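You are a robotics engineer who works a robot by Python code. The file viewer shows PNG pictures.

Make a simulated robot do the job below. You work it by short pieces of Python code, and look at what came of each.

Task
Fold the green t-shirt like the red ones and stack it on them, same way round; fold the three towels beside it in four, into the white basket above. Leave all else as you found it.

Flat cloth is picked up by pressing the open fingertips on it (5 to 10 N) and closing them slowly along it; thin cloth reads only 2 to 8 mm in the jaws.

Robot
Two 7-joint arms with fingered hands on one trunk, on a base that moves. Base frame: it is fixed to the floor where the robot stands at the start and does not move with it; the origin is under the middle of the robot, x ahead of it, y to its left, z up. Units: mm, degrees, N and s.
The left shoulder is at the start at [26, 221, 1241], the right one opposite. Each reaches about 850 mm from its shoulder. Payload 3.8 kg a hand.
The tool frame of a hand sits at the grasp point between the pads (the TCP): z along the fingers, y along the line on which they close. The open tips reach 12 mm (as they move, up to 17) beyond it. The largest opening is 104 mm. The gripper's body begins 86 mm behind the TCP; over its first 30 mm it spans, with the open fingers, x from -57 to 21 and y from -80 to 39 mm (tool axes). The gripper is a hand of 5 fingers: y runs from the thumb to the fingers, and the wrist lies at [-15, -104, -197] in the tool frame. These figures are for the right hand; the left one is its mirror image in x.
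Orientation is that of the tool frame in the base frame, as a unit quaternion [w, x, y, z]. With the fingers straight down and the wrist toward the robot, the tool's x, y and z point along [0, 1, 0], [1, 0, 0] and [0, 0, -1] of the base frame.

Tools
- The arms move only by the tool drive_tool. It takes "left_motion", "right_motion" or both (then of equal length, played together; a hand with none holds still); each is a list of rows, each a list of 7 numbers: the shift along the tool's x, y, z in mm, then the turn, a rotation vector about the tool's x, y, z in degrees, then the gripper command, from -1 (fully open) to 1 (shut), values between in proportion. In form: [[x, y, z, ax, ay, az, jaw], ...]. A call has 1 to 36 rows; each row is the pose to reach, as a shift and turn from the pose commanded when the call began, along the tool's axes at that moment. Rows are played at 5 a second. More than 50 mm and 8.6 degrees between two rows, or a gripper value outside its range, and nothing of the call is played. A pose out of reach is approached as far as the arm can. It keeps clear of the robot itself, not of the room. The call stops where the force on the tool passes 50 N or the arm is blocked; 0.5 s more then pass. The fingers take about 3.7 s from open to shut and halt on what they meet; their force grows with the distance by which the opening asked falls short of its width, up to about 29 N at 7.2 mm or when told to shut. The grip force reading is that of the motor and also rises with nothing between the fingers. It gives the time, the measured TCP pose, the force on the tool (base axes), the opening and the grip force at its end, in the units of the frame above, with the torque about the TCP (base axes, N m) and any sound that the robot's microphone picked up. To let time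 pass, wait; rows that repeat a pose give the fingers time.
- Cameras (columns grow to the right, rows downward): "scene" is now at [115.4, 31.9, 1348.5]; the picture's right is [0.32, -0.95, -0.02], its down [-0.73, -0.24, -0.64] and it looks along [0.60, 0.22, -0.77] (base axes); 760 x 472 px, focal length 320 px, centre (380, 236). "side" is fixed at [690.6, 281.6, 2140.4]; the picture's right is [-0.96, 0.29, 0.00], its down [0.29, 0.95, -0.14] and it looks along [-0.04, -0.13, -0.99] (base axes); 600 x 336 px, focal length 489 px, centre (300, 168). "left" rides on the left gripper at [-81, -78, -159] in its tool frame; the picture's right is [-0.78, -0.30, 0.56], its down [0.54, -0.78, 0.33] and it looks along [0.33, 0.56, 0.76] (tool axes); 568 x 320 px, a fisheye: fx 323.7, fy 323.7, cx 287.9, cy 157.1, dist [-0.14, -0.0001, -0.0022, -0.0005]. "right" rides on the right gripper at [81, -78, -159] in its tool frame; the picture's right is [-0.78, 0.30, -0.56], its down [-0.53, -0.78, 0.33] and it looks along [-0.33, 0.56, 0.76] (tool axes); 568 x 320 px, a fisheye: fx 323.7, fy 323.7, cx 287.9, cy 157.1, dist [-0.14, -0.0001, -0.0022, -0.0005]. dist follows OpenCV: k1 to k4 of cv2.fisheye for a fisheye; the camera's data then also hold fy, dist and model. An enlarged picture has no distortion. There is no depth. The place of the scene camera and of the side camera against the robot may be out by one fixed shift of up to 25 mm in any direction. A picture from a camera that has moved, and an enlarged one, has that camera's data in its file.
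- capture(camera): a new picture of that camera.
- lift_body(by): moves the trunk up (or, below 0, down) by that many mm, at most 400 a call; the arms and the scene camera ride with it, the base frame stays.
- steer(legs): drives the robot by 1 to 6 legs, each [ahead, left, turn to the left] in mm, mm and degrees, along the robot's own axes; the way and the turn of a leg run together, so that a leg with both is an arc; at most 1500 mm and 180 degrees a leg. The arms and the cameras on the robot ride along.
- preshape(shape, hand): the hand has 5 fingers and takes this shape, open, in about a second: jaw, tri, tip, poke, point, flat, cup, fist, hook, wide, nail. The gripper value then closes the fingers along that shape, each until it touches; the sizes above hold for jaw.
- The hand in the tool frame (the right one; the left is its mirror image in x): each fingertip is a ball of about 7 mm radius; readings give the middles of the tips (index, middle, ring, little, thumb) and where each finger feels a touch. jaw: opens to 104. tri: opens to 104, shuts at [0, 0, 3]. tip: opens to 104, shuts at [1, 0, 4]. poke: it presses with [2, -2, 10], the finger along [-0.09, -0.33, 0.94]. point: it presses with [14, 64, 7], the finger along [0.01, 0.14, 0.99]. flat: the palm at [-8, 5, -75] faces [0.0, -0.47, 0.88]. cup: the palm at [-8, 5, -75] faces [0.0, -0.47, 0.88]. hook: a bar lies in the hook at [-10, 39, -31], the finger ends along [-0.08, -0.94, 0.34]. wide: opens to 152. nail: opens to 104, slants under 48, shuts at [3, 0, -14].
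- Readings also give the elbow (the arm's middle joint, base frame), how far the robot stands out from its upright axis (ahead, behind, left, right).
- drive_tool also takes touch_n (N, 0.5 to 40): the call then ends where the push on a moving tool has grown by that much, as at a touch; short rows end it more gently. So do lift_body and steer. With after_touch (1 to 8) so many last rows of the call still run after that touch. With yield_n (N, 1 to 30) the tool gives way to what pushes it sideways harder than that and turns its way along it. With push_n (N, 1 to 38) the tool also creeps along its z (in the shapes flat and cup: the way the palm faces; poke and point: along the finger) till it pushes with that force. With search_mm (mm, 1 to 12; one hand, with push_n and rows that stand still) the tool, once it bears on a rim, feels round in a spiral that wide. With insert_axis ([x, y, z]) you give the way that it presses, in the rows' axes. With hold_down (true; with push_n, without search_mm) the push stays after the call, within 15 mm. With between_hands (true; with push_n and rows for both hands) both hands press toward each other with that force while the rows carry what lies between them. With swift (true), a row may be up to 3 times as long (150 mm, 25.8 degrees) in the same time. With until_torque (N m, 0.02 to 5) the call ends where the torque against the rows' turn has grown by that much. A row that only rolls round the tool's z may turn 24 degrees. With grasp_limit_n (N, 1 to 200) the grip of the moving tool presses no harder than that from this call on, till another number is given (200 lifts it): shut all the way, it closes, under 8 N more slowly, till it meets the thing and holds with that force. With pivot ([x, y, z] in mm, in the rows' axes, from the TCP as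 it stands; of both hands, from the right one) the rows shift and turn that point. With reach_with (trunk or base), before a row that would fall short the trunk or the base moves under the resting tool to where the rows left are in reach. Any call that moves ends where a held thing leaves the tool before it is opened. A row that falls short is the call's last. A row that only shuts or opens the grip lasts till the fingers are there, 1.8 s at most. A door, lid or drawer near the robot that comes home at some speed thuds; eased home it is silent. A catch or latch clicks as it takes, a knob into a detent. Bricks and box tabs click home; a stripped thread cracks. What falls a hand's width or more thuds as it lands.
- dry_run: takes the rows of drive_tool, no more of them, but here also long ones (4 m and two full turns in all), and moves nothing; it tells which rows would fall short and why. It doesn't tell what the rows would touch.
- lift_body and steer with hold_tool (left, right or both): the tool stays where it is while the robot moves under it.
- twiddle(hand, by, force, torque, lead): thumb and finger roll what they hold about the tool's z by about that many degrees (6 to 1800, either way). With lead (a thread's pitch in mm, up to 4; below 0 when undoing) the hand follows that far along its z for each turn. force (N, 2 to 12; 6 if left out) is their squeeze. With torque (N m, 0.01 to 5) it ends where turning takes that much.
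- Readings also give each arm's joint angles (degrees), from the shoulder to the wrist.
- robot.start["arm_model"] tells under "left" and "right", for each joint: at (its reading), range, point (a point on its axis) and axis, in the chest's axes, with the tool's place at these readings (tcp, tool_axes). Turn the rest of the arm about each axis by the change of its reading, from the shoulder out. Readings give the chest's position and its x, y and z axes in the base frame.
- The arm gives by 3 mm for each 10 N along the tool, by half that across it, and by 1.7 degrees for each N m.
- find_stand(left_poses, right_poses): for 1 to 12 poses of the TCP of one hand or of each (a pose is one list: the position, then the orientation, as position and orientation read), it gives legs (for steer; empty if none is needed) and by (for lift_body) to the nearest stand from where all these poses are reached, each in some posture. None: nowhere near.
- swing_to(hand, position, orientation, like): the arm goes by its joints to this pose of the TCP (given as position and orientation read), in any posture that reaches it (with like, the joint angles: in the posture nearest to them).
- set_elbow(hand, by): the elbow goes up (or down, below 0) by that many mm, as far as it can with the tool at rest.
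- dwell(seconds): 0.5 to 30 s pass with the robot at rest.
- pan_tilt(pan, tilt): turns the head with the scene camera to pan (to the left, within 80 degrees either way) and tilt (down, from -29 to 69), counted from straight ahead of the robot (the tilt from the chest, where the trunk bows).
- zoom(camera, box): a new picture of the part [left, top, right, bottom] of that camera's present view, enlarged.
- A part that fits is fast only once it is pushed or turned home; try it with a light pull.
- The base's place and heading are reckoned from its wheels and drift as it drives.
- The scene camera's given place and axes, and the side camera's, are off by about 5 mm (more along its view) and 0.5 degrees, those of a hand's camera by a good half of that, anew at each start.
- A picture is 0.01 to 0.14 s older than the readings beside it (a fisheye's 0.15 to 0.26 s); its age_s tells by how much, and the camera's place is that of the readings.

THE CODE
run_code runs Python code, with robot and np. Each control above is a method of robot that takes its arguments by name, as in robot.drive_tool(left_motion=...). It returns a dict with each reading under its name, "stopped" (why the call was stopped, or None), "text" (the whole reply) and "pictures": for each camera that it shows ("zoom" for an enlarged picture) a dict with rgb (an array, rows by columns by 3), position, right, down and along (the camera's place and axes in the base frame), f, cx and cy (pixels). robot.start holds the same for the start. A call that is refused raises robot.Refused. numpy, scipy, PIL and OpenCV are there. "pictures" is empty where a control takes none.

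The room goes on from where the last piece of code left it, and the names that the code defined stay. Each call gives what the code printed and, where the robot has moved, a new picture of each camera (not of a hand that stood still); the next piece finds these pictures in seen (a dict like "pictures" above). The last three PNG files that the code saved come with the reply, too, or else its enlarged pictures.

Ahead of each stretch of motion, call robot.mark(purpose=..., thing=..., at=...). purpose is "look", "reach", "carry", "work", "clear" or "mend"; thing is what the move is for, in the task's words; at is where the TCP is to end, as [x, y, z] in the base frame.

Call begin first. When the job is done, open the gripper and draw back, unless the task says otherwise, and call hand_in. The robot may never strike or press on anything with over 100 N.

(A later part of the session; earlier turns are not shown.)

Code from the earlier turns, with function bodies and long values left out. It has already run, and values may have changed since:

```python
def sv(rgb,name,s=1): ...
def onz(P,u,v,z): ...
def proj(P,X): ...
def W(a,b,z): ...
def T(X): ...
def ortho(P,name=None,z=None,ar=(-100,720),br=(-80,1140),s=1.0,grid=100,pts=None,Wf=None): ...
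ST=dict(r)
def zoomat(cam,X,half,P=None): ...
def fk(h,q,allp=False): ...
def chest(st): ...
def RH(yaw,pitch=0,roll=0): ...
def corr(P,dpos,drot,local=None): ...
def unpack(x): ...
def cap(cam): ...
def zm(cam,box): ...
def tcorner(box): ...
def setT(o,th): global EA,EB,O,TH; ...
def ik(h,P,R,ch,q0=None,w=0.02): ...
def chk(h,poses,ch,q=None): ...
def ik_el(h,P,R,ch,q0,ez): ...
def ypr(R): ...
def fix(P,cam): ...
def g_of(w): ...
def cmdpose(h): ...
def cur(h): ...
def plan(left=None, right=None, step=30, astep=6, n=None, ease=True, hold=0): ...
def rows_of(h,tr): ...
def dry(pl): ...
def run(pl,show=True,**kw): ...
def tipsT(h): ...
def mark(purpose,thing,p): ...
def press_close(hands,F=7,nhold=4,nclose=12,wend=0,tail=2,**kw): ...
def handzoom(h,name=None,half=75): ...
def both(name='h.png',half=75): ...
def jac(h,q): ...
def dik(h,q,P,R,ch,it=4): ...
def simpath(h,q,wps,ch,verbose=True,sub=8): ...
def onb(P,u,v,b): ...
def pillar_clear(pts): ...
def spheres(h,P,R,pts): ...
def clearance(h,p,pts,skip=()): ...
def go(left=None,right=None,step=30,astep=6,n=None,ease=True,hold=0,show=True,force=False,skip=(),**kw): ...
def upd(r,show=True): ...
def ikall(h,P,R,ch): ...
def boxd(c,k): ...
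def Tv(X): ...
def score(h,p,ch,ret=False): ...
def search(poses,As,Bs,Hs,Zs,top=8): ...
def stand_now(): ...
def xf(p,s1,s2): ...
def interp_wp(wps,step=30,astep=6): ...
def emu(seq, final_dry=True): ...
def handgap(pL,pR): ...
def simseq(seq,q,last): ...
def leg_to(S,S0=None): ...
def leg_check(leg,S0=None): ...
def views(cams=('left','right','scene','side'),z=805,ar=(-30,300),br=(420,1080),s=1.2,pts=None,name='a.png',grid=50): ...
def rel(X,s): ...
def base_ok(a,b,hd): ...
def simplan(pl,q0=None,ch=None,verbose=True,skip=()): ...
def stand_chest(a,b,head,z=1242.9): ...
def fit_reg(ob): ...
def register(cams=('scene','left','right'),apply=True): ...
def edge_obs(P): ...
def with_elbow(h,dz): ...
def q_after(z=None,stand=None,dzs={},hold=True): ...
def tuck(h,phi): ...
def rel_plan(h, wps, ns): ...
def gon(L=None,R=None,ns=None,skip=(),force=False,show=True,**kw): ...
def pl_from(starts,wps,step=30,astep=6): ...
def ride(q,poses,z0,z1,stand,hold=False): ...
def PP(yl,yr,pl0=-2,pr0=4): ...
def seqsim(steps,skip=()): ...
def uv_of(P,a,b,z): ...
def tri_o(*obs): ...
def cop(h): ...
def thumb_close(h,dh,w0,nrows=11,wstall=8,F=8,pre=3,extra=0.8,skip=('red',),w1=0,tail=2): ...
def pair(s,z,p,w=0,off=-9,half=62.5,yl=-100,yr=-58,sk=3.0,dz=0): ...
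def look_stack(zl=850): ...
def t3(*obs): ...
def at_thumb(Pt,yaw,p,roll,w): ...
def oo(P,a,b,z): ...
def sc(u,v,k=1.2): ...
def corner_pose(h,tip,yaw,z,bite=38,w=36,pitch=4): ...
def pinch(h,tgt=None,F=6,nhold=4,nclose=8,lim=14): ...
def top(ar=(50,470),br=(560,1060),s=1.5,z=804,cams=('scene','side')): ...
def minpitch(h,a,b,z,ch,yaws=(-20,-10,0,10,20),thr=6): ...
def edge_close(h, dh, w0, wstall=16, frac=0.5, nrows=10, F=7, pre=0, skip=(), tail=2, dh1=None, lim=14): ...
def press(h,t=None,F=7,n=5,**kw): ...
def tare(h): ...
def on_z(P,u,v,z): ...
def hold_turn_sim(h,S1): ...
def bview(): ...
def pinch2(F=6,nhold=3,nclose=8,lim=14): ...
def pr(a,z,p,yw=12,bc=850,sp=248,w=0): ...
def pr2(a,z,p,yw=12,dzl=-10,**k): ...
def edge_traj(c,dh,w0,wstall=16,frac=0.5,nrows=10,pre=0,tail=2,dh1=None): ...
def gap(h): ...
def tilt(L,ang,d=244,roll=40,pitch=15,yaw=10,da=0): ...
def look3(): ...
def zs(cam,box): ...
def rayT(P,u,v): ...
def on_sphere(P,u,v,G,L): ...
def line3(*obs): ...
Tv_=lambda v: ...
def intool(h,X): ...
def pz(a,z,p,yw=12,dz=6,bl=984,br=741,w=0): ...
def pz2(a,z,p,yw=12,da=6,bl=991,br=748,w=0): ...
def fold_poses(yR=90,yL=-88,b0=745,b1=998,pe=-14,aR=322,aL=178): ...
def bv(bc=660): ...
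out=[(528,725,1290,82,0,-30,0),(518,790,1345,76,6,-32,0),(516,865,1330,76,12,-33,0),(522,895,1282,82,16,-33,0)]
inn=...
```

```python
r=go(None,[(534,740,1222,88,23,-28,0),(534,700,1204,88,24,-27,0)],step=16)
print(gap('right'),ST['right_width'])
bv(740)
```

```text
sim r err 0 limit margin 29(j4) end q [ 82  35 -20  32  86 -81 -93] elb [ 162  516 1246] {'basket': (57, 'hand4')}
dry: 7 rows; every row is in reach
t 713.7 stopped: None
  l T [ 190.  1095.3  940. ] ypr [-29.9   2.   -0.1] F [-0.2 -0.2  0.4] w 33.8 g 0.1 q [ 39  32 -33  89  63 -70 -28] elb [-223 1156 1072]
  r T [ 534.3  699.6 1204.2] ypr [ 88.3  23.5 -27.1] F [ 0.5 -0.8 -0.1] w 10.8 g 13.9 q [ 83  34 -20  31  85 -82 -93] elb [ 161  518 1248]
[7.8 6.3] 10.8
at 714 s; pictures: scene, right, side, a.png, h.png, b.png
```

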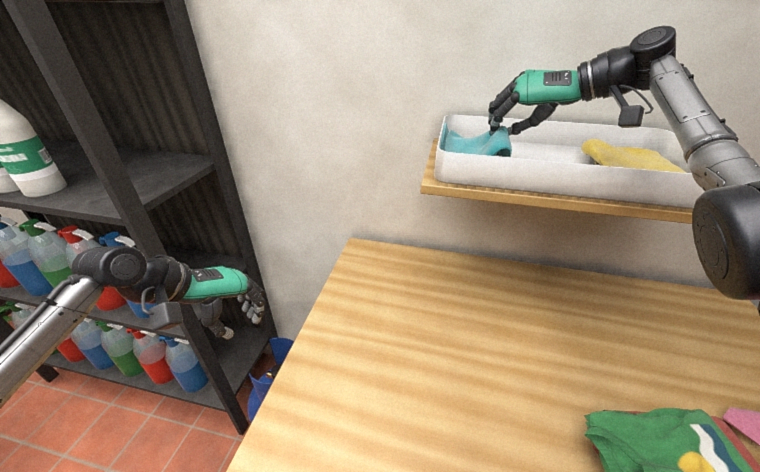

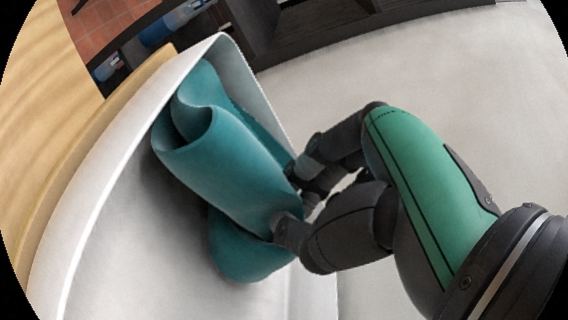

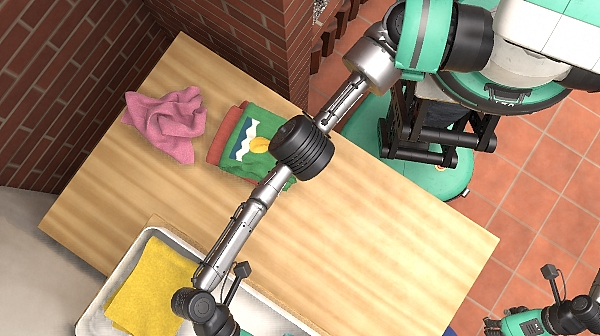

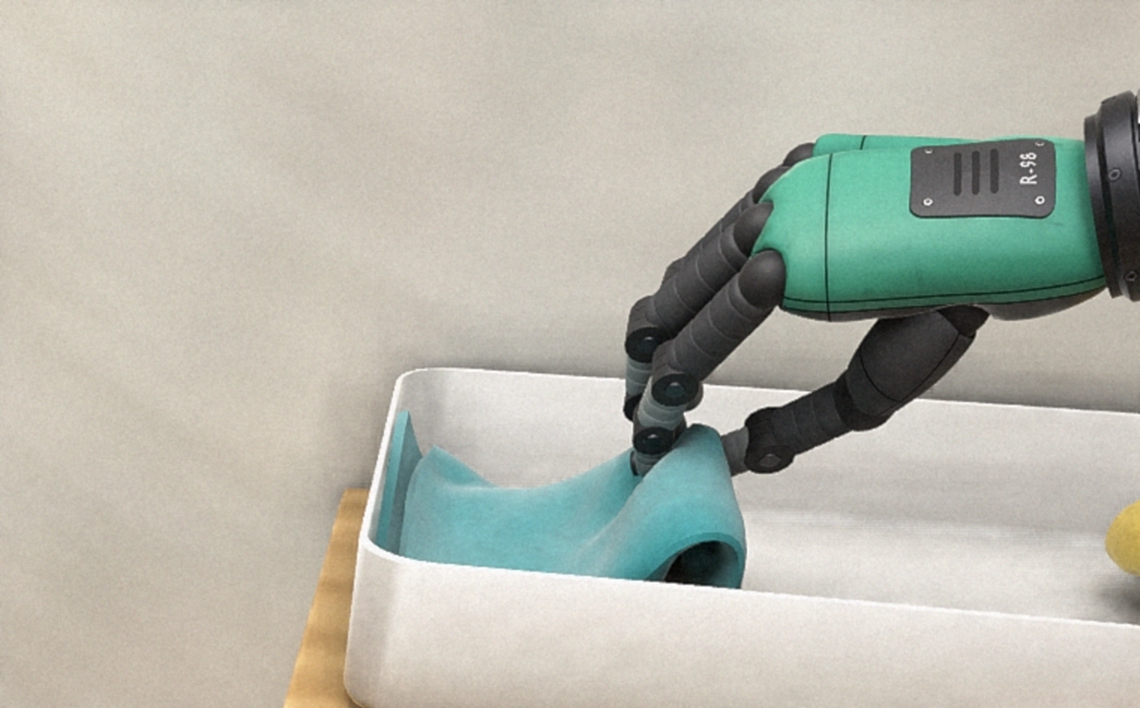

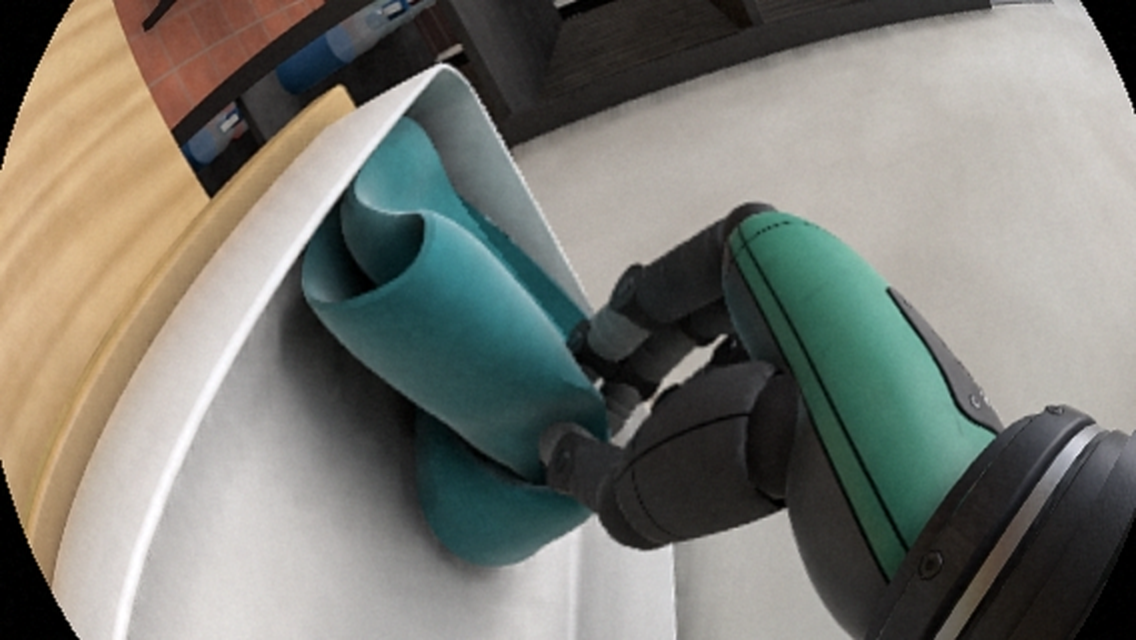

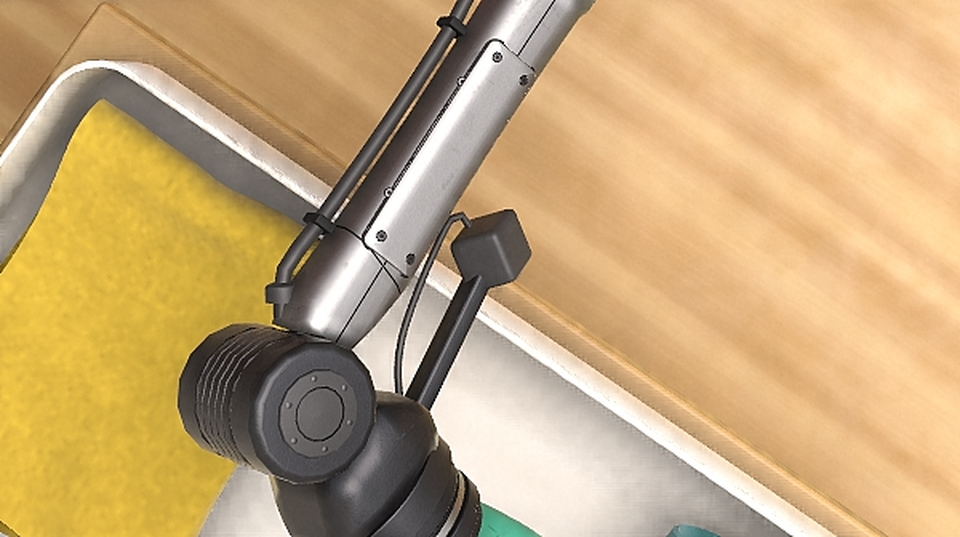

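```python
PR=cap('right'); print('cam',T(PR['position']))
for nm,p in dict(tip=(495,563),l1=(432,525),l2=(415,450),junction=(418,410),r=(585,515),nearTop=(425,212),nearBot=(305,290)).items():
    print(nm,[np.round(T(onz(PR,p[0]/2,p[1]/2,z))) for z in (1140,1155,1170)])
sv(zs('right',[140,40,330,300])['rgb'],'h.png',1.8)
sv(ortho(PR,None,z=1145,ar=(420,690),br=(600,830),s=3,grid=50),'b.png')
```

```text
cam [ 406.2  565.4 1269.7]
tip [array([ 602.,  699., 1140.]), array([ 579.,  684., 1155.]), array([ 557.,  668., 1170.])]
l1 [array([ 558.,  690., 1140.]), array([ 540.,  676., 1155.]), array([ 523.,  661., 1170.])]
l2 [array([ 539.,  712., 1140.]), array([ 524.,  695., 1155.]), array([ 509.,  678., 1170.])]
junction [array([ 535.,  729., 1140.]), array([ 520.,  710., 1155.]), array([ 505.,  691., 1170.])]
r [array([ 690.,  783., 1140.]), array([ 657.,  758., 1155.]), array([ 624.,  733., 1170.])]
nearTop [array([ 499.,  825., 1140.]), array([ 489.,  795., 1155.]), array([ 478.,  765., 1170.])]
nearBot [array([ 468.,  719., 1140.]), array([ 461.,  702., 1155.]), array([ 453.,  684., 1170.])]
at 714 s; pictures: h.png, b.png
```

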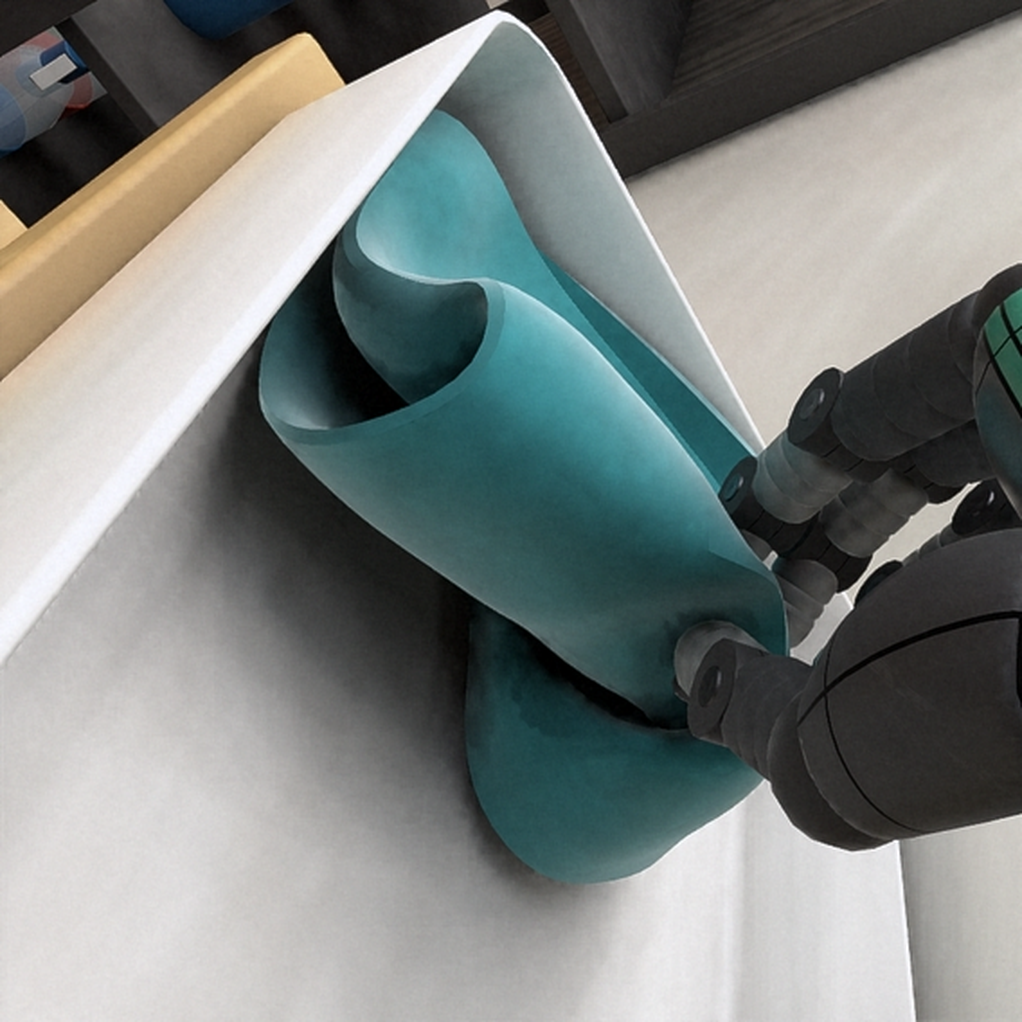

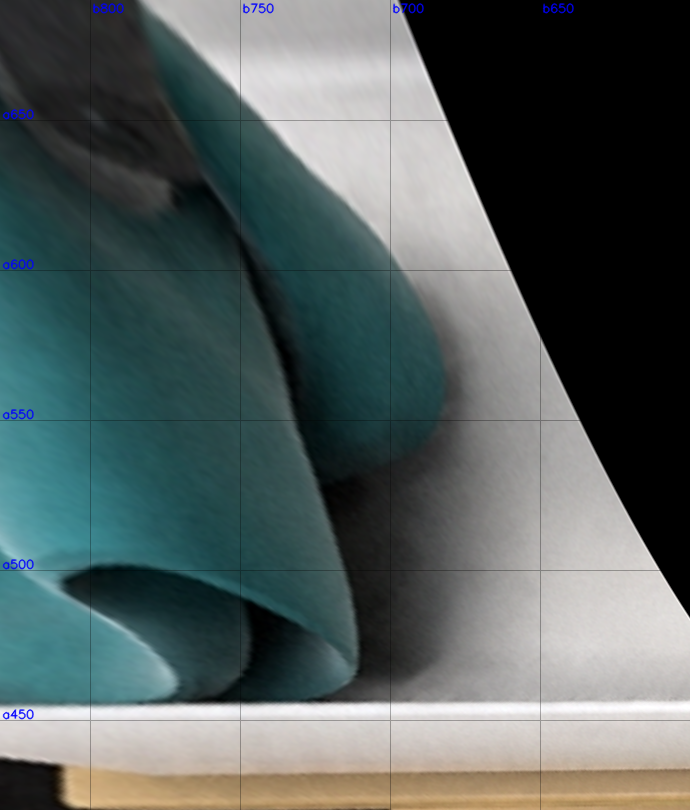

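```python
out=[(530,690,1270,84,14,-27,0),(505,670,1362,66,8,-27,0),(400,630,1365,35,6,-24,0),(335,595,1320,16,4,-22,0),(338,588,1262,12,0,-22,0)]
inn=[(400,588,1250,12,-3,-22,0),(470,596,1238,15,-6,-22,0),(530,612,1218,22,-8,-22,0),(572,650,1196,38,-8,-24,0),(570,710,1182,64,-6,-27,0),(542,752,1178,86,-2,-28,0)]
q,po=seqsim([('move',None,out),('move',None,inn[:3]),('move',None,inn[3:])])
```

```text
-- move 
sim r err 0 limit margin 2(j6) end q [  85   66  -48  110   54 -112   29] elb [ 109  379 1264] {'basket': (58, 'hand4')}
sim l err 0 limit margin 45(j6) end q [ 38  33 -33  89  63 -70 -28] elb [-222 1158 1072] {}
-- move 
sim r err 0 limit margin 3(j6) end q [ 94  38 -57  48  44 -88  -2] elb [ 163  514 1287] {}
sim l err 0 limit margin 45(j6) end q [ 38  33 -33  89  63 -70 -28] elb [-222 1158 1072] {}
-- move 
sim r err 0 limit margin 23(j4) end q [ 86  31 -45  42  71 -72 -68] elb [ 166  544 1254] {'shelf': (67, 'hand0'), 'basket': (62, 'hand3'), 'wall': (50, 'hand0'), 'bskL': (9, 'hand0'), 'bskF': (51, 'hand0')}
sim l err 0 limit margin 45(j6) end q [ 38  33 -33  89  63 -70 -28] elb [-222 1158 1072] {}
   NOT OK
at 714 s; pictures: none, as the robot has not moved
```

```python
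out=[(530,690,1270,84,14,-27,0),(505,672,1362,66,12,-27,0),(410,635,1365,36,18,-24,0),(345,602,1322,18,22,-22,0),(348,594,1268,14,20,-22,0)]
inn=[(410,592,1252,14,12,-22,0),(470,598,1238,16,3,-22,0),(530,612,1218,22,-5,-22,0)]
q,po=seqsim([('move',None,out),('move',None,inn)])
mark('mend','teal towel',(348,594,1268))
r=go(None,out,step=26)
print(gap('right'),ST['right_width'])
P=cap('scene'); u,v=proj(P,W(360,600,1200)); sv(zs('scene',[u-120,v-100,u+120,v+100])['rgb'],'a.png',1.5)
sv(cap('right')['rgb'],'h.png',2)
```

```text
-- move 
sim r err 0 limit margin 19(j6) end q [ 59  75 -26 125  47 -93  29] elb [  70  337 1238] {'pillar': (52, 'upper'), 'basket': (58, 'hand4')}
sim l err 0 limit margin 45(j6) end q [ 38  33 -33  89  63 -70 -28] elb [-222 1158 1072] {}
-- move 
sim r err 0 limit margin 18(j6) end q [ 87  37 -44  54  34 -89  -4] elb [ 163  511 1261] {'pillar': (52, 'upper')}
sim l err 0 limit margin 45(j6) end q [ 38  33 -33  89  63 -70 -28] elb [-222 1158 1072] {}
sim r err 0 limit margin 19(j6) end q [ 60  76 -26 124  47 -92  29] elb [  68  338 1238] {'pillar': (50, 'upper')}
dry: 19 rows; every row is in reach
t 717.9 stopped: None
  l T [ 190.  1095.3  940. ] ypr [-29.9   2.   -0.1] F [-0.4  0.   0.3] w 33.8 g 0.1 q [ 39  32 -33  89  63 -70 -28] elb [-223 1156 1072]
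  r T [ 348.   594.  1267.4] ypr [ 14.   20.  -21.9] F [-0.1 -0.6 -0.4] w 8.6 g 14.3 q [ 61  76 -27 124  48 -92  30] elb [  66  335 1242]
[8.6 4.6] 8.6
at 719 s; pictures: scene, right, side, a.png, h.png
```

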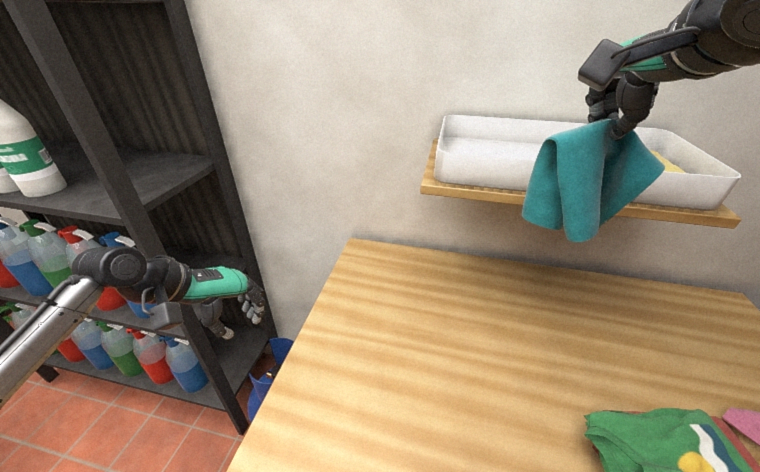

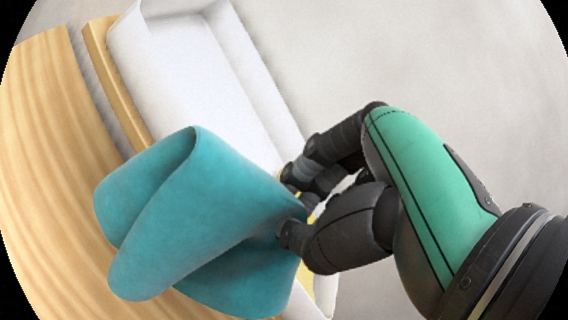

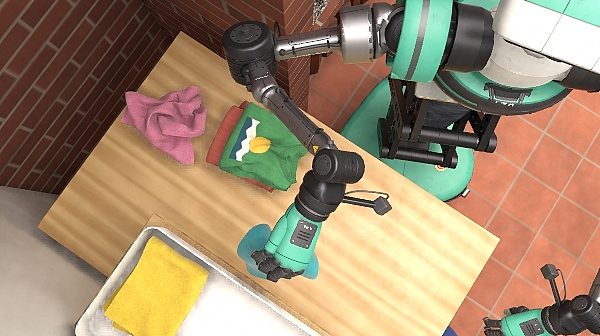

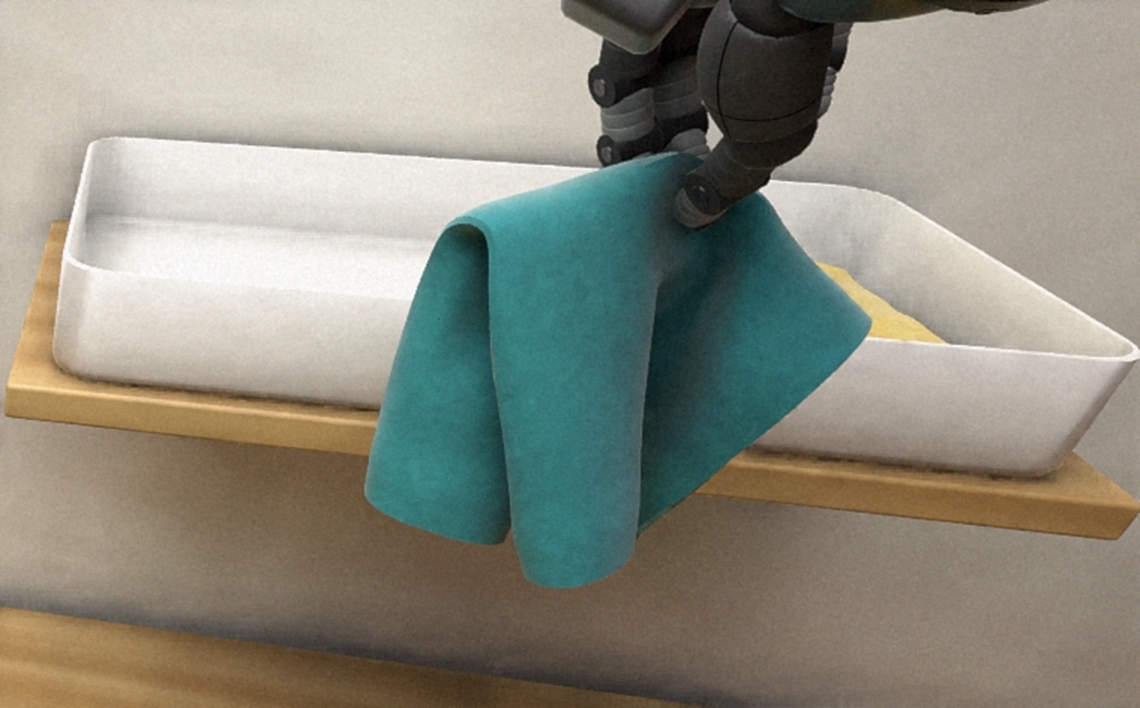

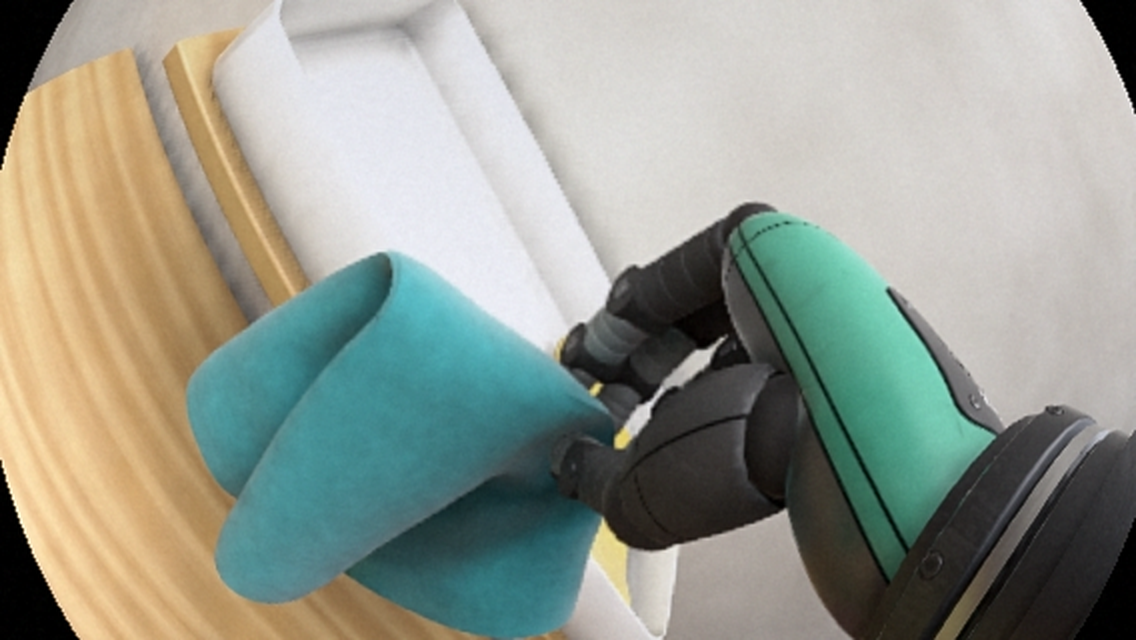

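```python
mark('carry','teal towel',(525,615,1220))
r=go(None,[(410,596,1250,14,12,-22,0),(470,604,1234,15,2,-22,0),(522,616,1218,20,-6,-22,0)],step=16)
print(gap('right'),ST['right_width'])
bv(620)
```

```text
sim r err 0 limit margin 17(j6) end q [ 88  37 -45  54  34 -91  -1] elb [ 162  515 1264] {'pillar': (54, 'upper')}
dry: 13 rows; every row is in reach
t 721.9 stopped: None
  l T [ 189.7 1095.   940. ] ypr [-29.9   2.   -0.1] F [-0.4  0.2  0.2] w 33.8 g 0.0 q [ 39  32 -33  89  63 -70 -28] elb [-223 1156 1072]
  r T [ 521.9  616.5 1218.3] ypr [ 19.8  -5.8 -22.1] F [-0.3 -0.8 -0.4] w 8.4 g 14.1 q [ 87  37 -44  54  33 -92  -1] elb [ 162  516 1262]
[7.7 4.1] 8.4
at 722 s; pictures: scene, right, side, a.png, h.png, b.png
```

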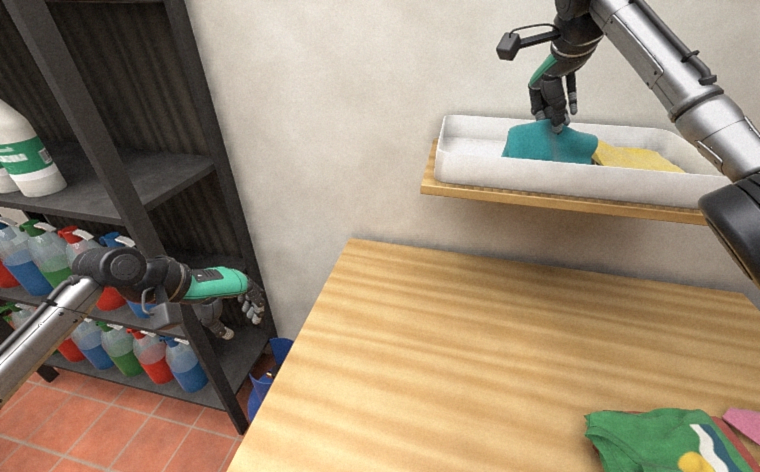

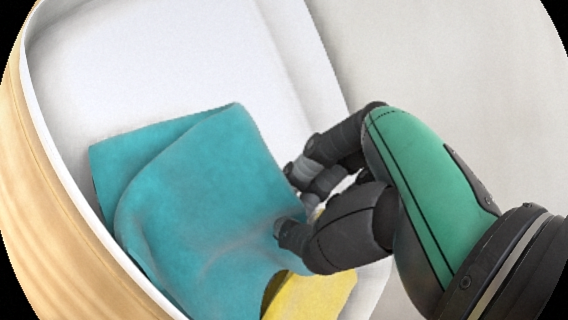

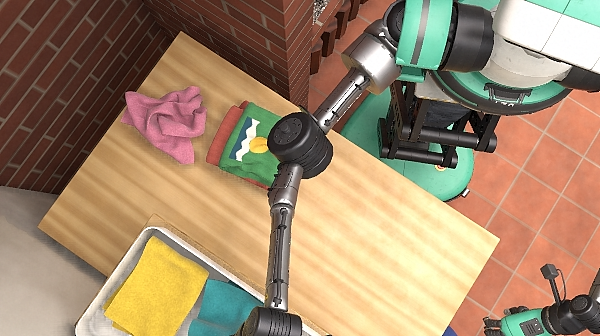

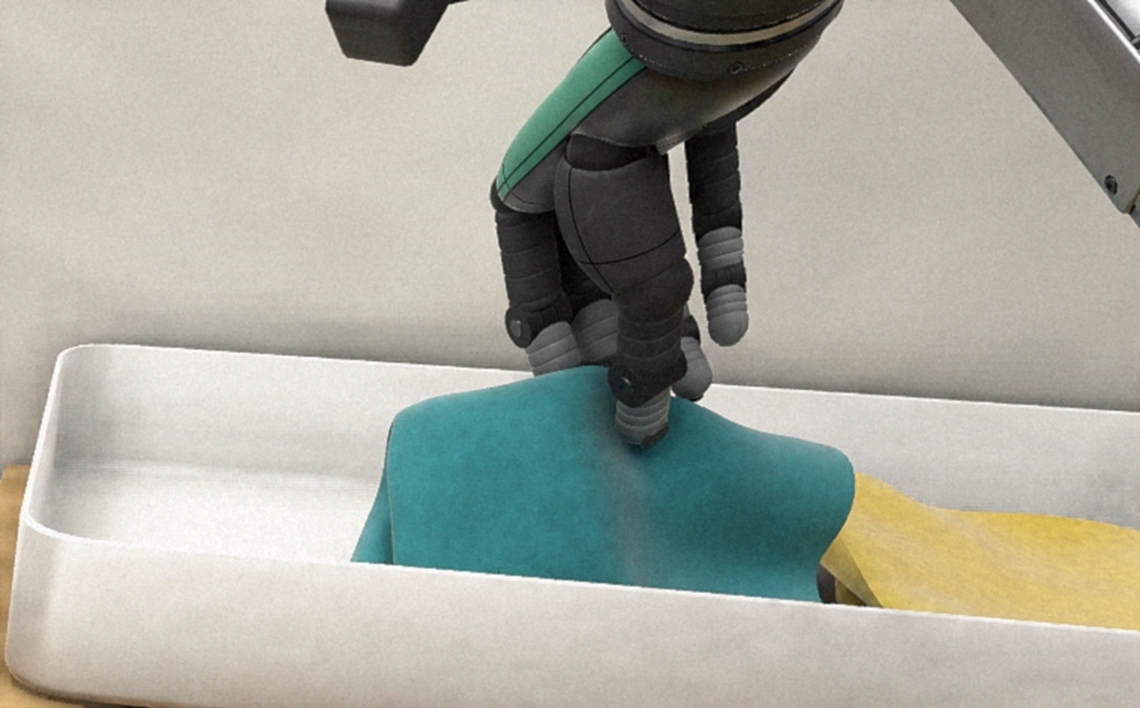

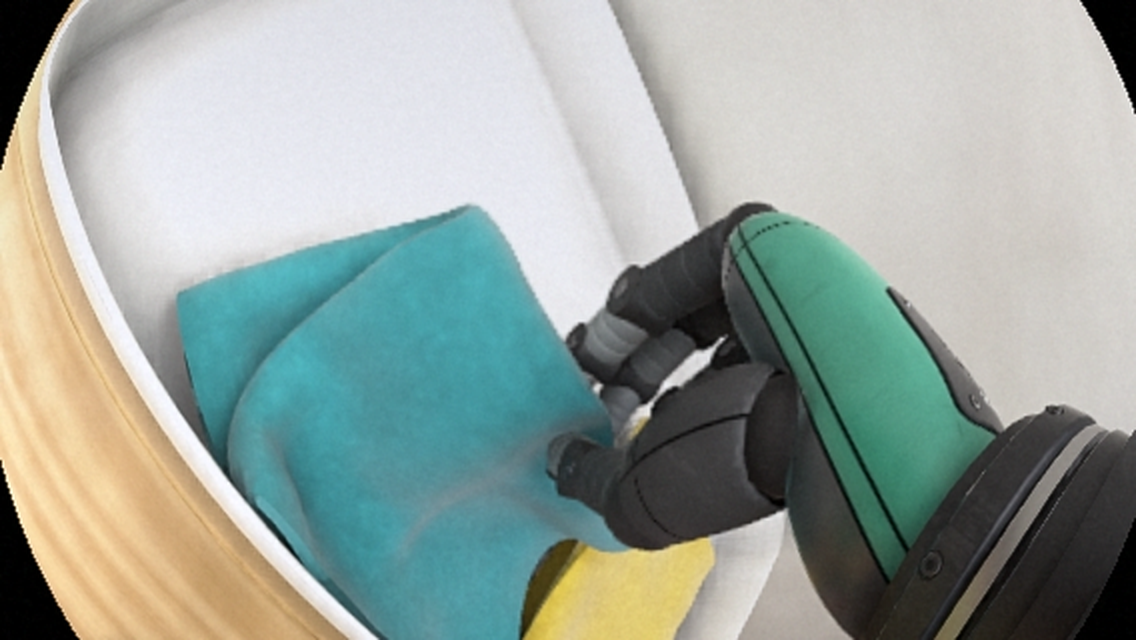

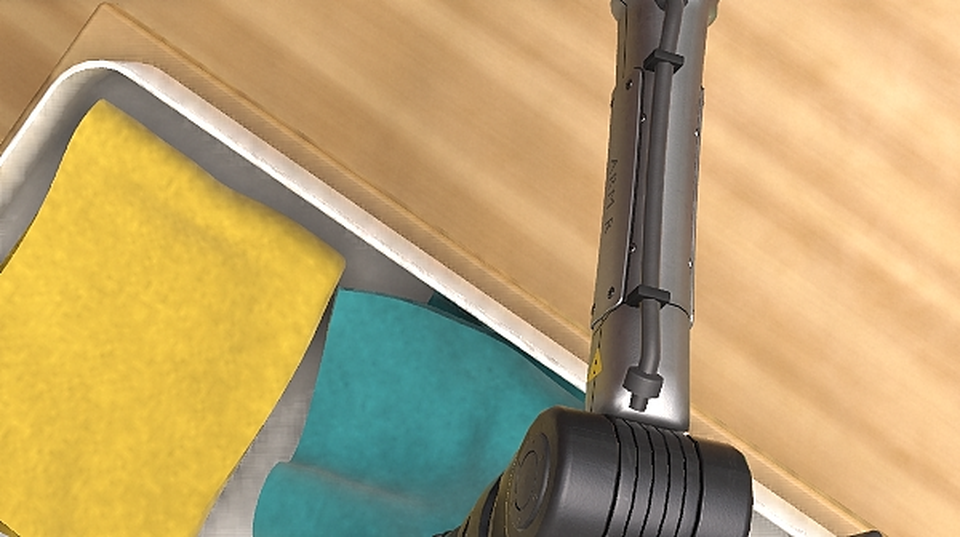

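```python
mark('carry','teal towel',(575,700,1186))
r=go(None,[(556,628,1204,26,-8,-22,0),(580,660,1193,40,-8,-23,0),(578,700,1186,58,-7,-26,0)],step=14,astep=4)
print(gap('right'),ST['right_width'])
bv(660)
PR=cap('right'); sv(ortho(PR,None,z=1150,ar=(420,690),br=(520,830),s=3,grid=50),'h.png')
```

```text
sim r err 4 limit margin 4(j4) end q [101  16 -39   6  43 -65 -53] elb [ 149  618 1328] {'wall': (41, 'hand0'), 'bskL': (46, 'hand0'), 'bskF': (44, 'hand0')}
dry: 13 rows; right hand would fall short: row 6, 7, 8, 9, 10 (row 6: the arm is stretched; short by 12.0 mm and 4.0 degrees; another posture of the arm reaches the last pose; with reach_with the robot looks for a place from which the rows are in reach)
Traceback (most recent call last):
  File "code349", line 3, in <module>
    r=go(None,[(556,628,1204,26,-8,-22,0),(580,660,1193,40,-8,-23,0),(578,700,1186,58,-7,-26,0)],step=14,astep=4)
  File "code32", line 42, in go
    if not dry(pl) and not force: raise RuntimeError('not in reach')
                                  ^^^^^^^^^^^^^^^^^^^^^^^^^^^^^^^^^^
RuntimeError: not in reach
at 722 s; pictures: scene, side
```

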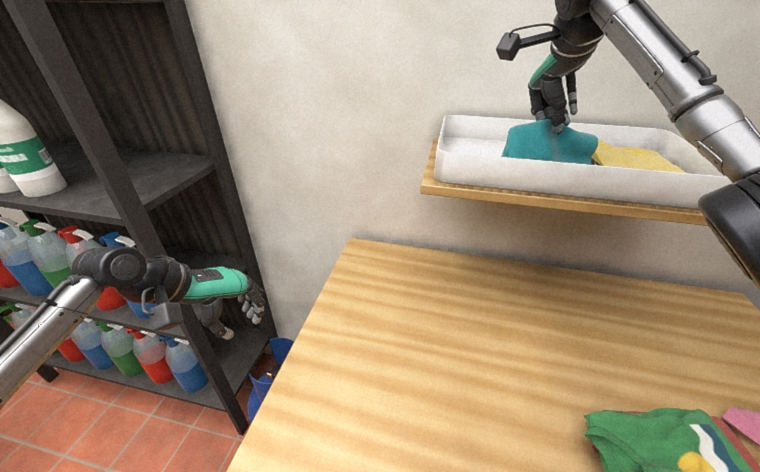

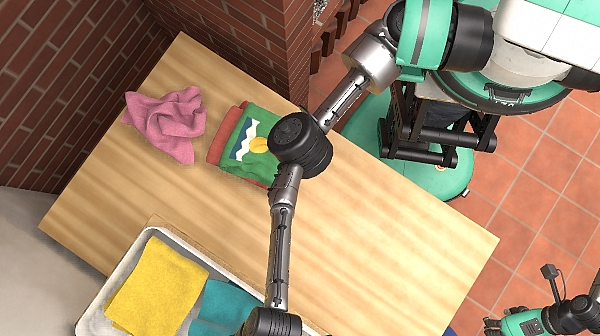

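```python
r=go(None,[(554,628,1204,26,-3,-23,0),(576,660,1193,40,2,-27,0),(574,700,1186,58,1,-30,0)],step=14,astep=4)
print(gap('right'),ST['right_width'])
bv(660)
PR=cap('right'); sv(ortho(PR,None,z=1150,ar=(420,690),br=(520,830),s=3,grid=50),'h.png')
```

```text
sim r err 0 limit margin 25(j6) end q [ 83  33 -40  47  50 -68 -41] elb [ 163  534 1242] {'wall': (56, 'hand0'), 'bskL': (51, 'hand0'), 'bskF': (59, 'hand0')}
dry: 13 rows; every row is in reach
t 724.9 stopped: None
  l T [ 189.7 1095.1  939.9] ypr [-29.9   2.   -0.1] F [-0.3  0.4  0.2] w 33.8 g 0.1 q [ 39  32 -33  89  63 -70 -28] elb [-223 1156 1072]
  r T [ 573.5  699.7 1185.7] ypr [ 58.3   1.2 -29.6] F [ 0.1 -0.8 -0.1] w 4.9 g 14.0 q [ 83  34 -42  48  51 -68 -41] elb [ 163  531 1244]
[6.5 4.6] 4.9
at 725 s; pictures: scene, right, side, a.png, b.png, h.png
```

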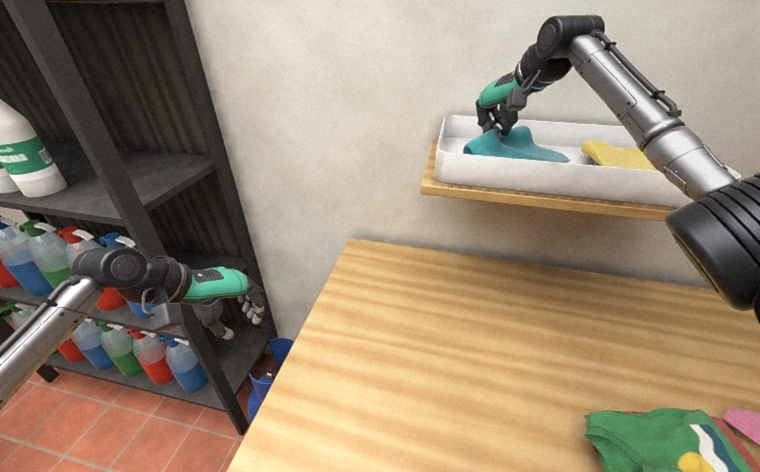

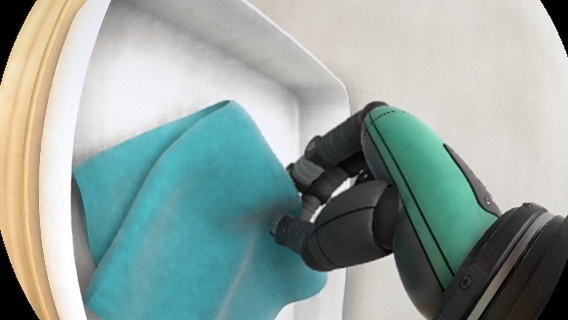

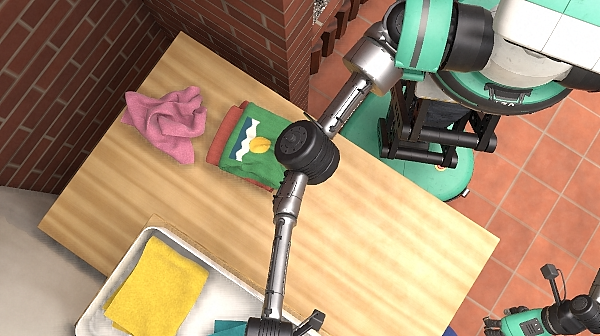

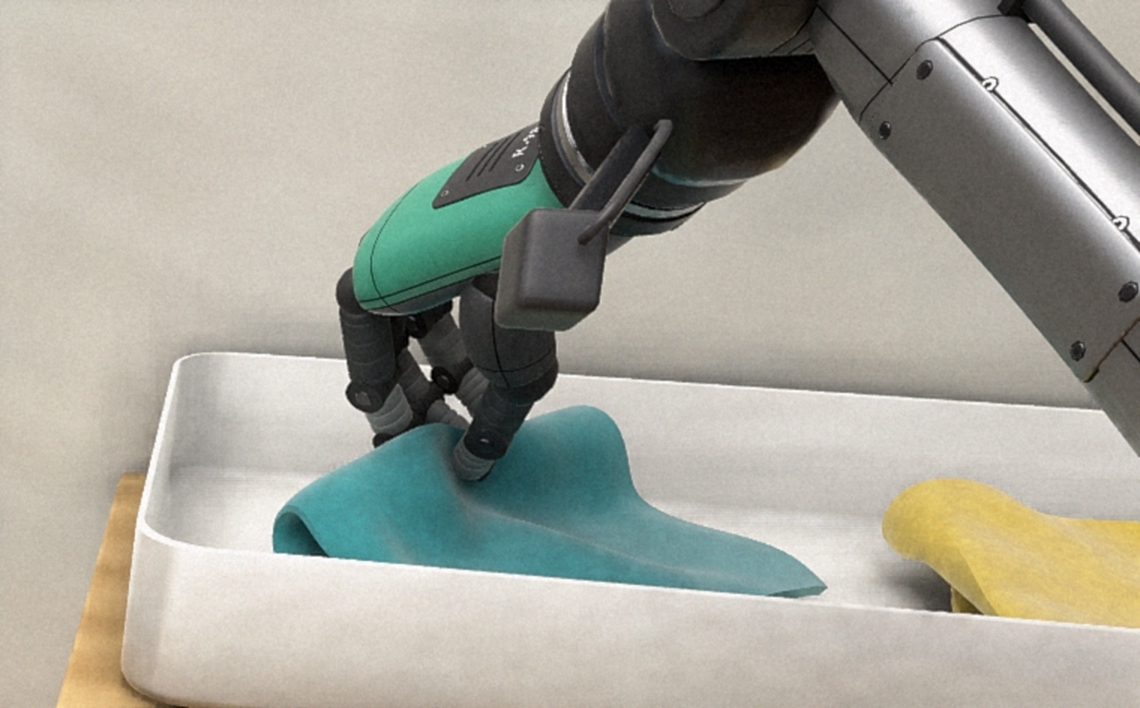

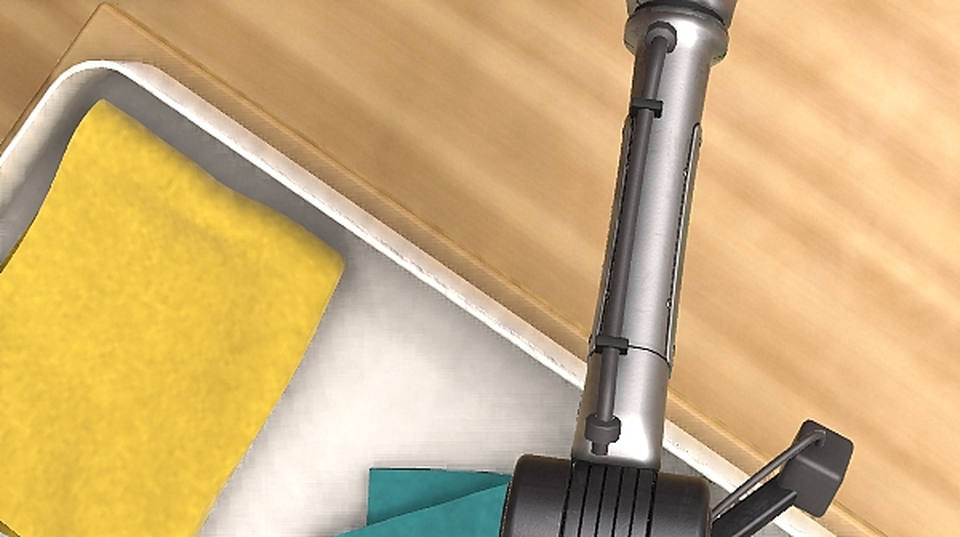

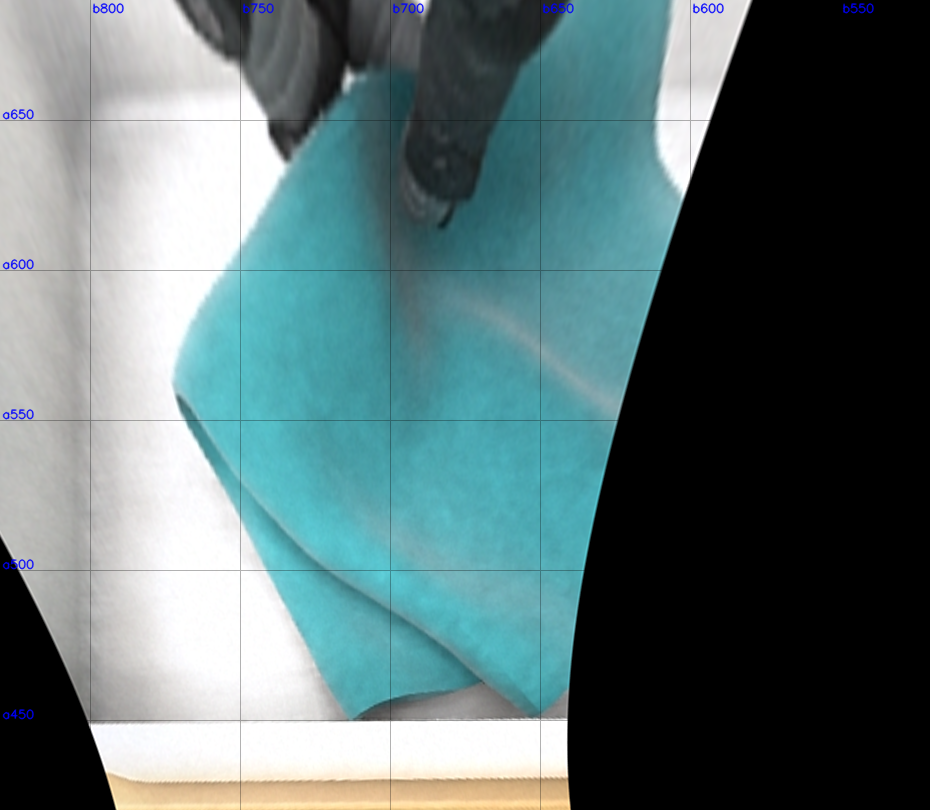

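```python
mark('carry','teal towel',(524,752,1184))
r=go(None,[(558,730,1187,72,3,-30,0),(536,750,1186,85,5,-30,0),(524,752,1184,88,6,-30,0)],step=10,astep=3.5,skip=('bskL',))
print(gap('right'),ST['right_width'])
bv(700)
PR=cap('right'); sv(ortho(PR,None,z=1150,ar=(420,690),br=(520,830),s=3,grid=50),'h.png')
```

```text
sim r err 0 limit margin 41(j6) end q [ 77  35 -33  53  74 -73 -72] elb [ 159  519 1221] {'basket': (49, 'hand3'), 'bskF': (68, 'hand0')}
dry: 11 rows; every row is in reach
t 727.5 stopped: None
  l T [ 189.7 1095.   940. ] ypr [-29.9   2.   -0.1] F [-0.3  0.1  0.1] w 33.8 g 0.0 q [ 39  32 -33  89  63 -70 -28] elb [-223 1156 1072]
  r T [ 523.9  752.1 1183.8] ypr [ 88.2   5.7 -30.2] F [ 0.8 -0.5  0.1] w 3.8 g 14.0 q [ 77  35 -32  53  73 -74 -71] elb [ 159  520 1220]
[5.5 4.9] 3.8
at 728 s; pictures: scene, right, side, a.png, b.png, h.png
```

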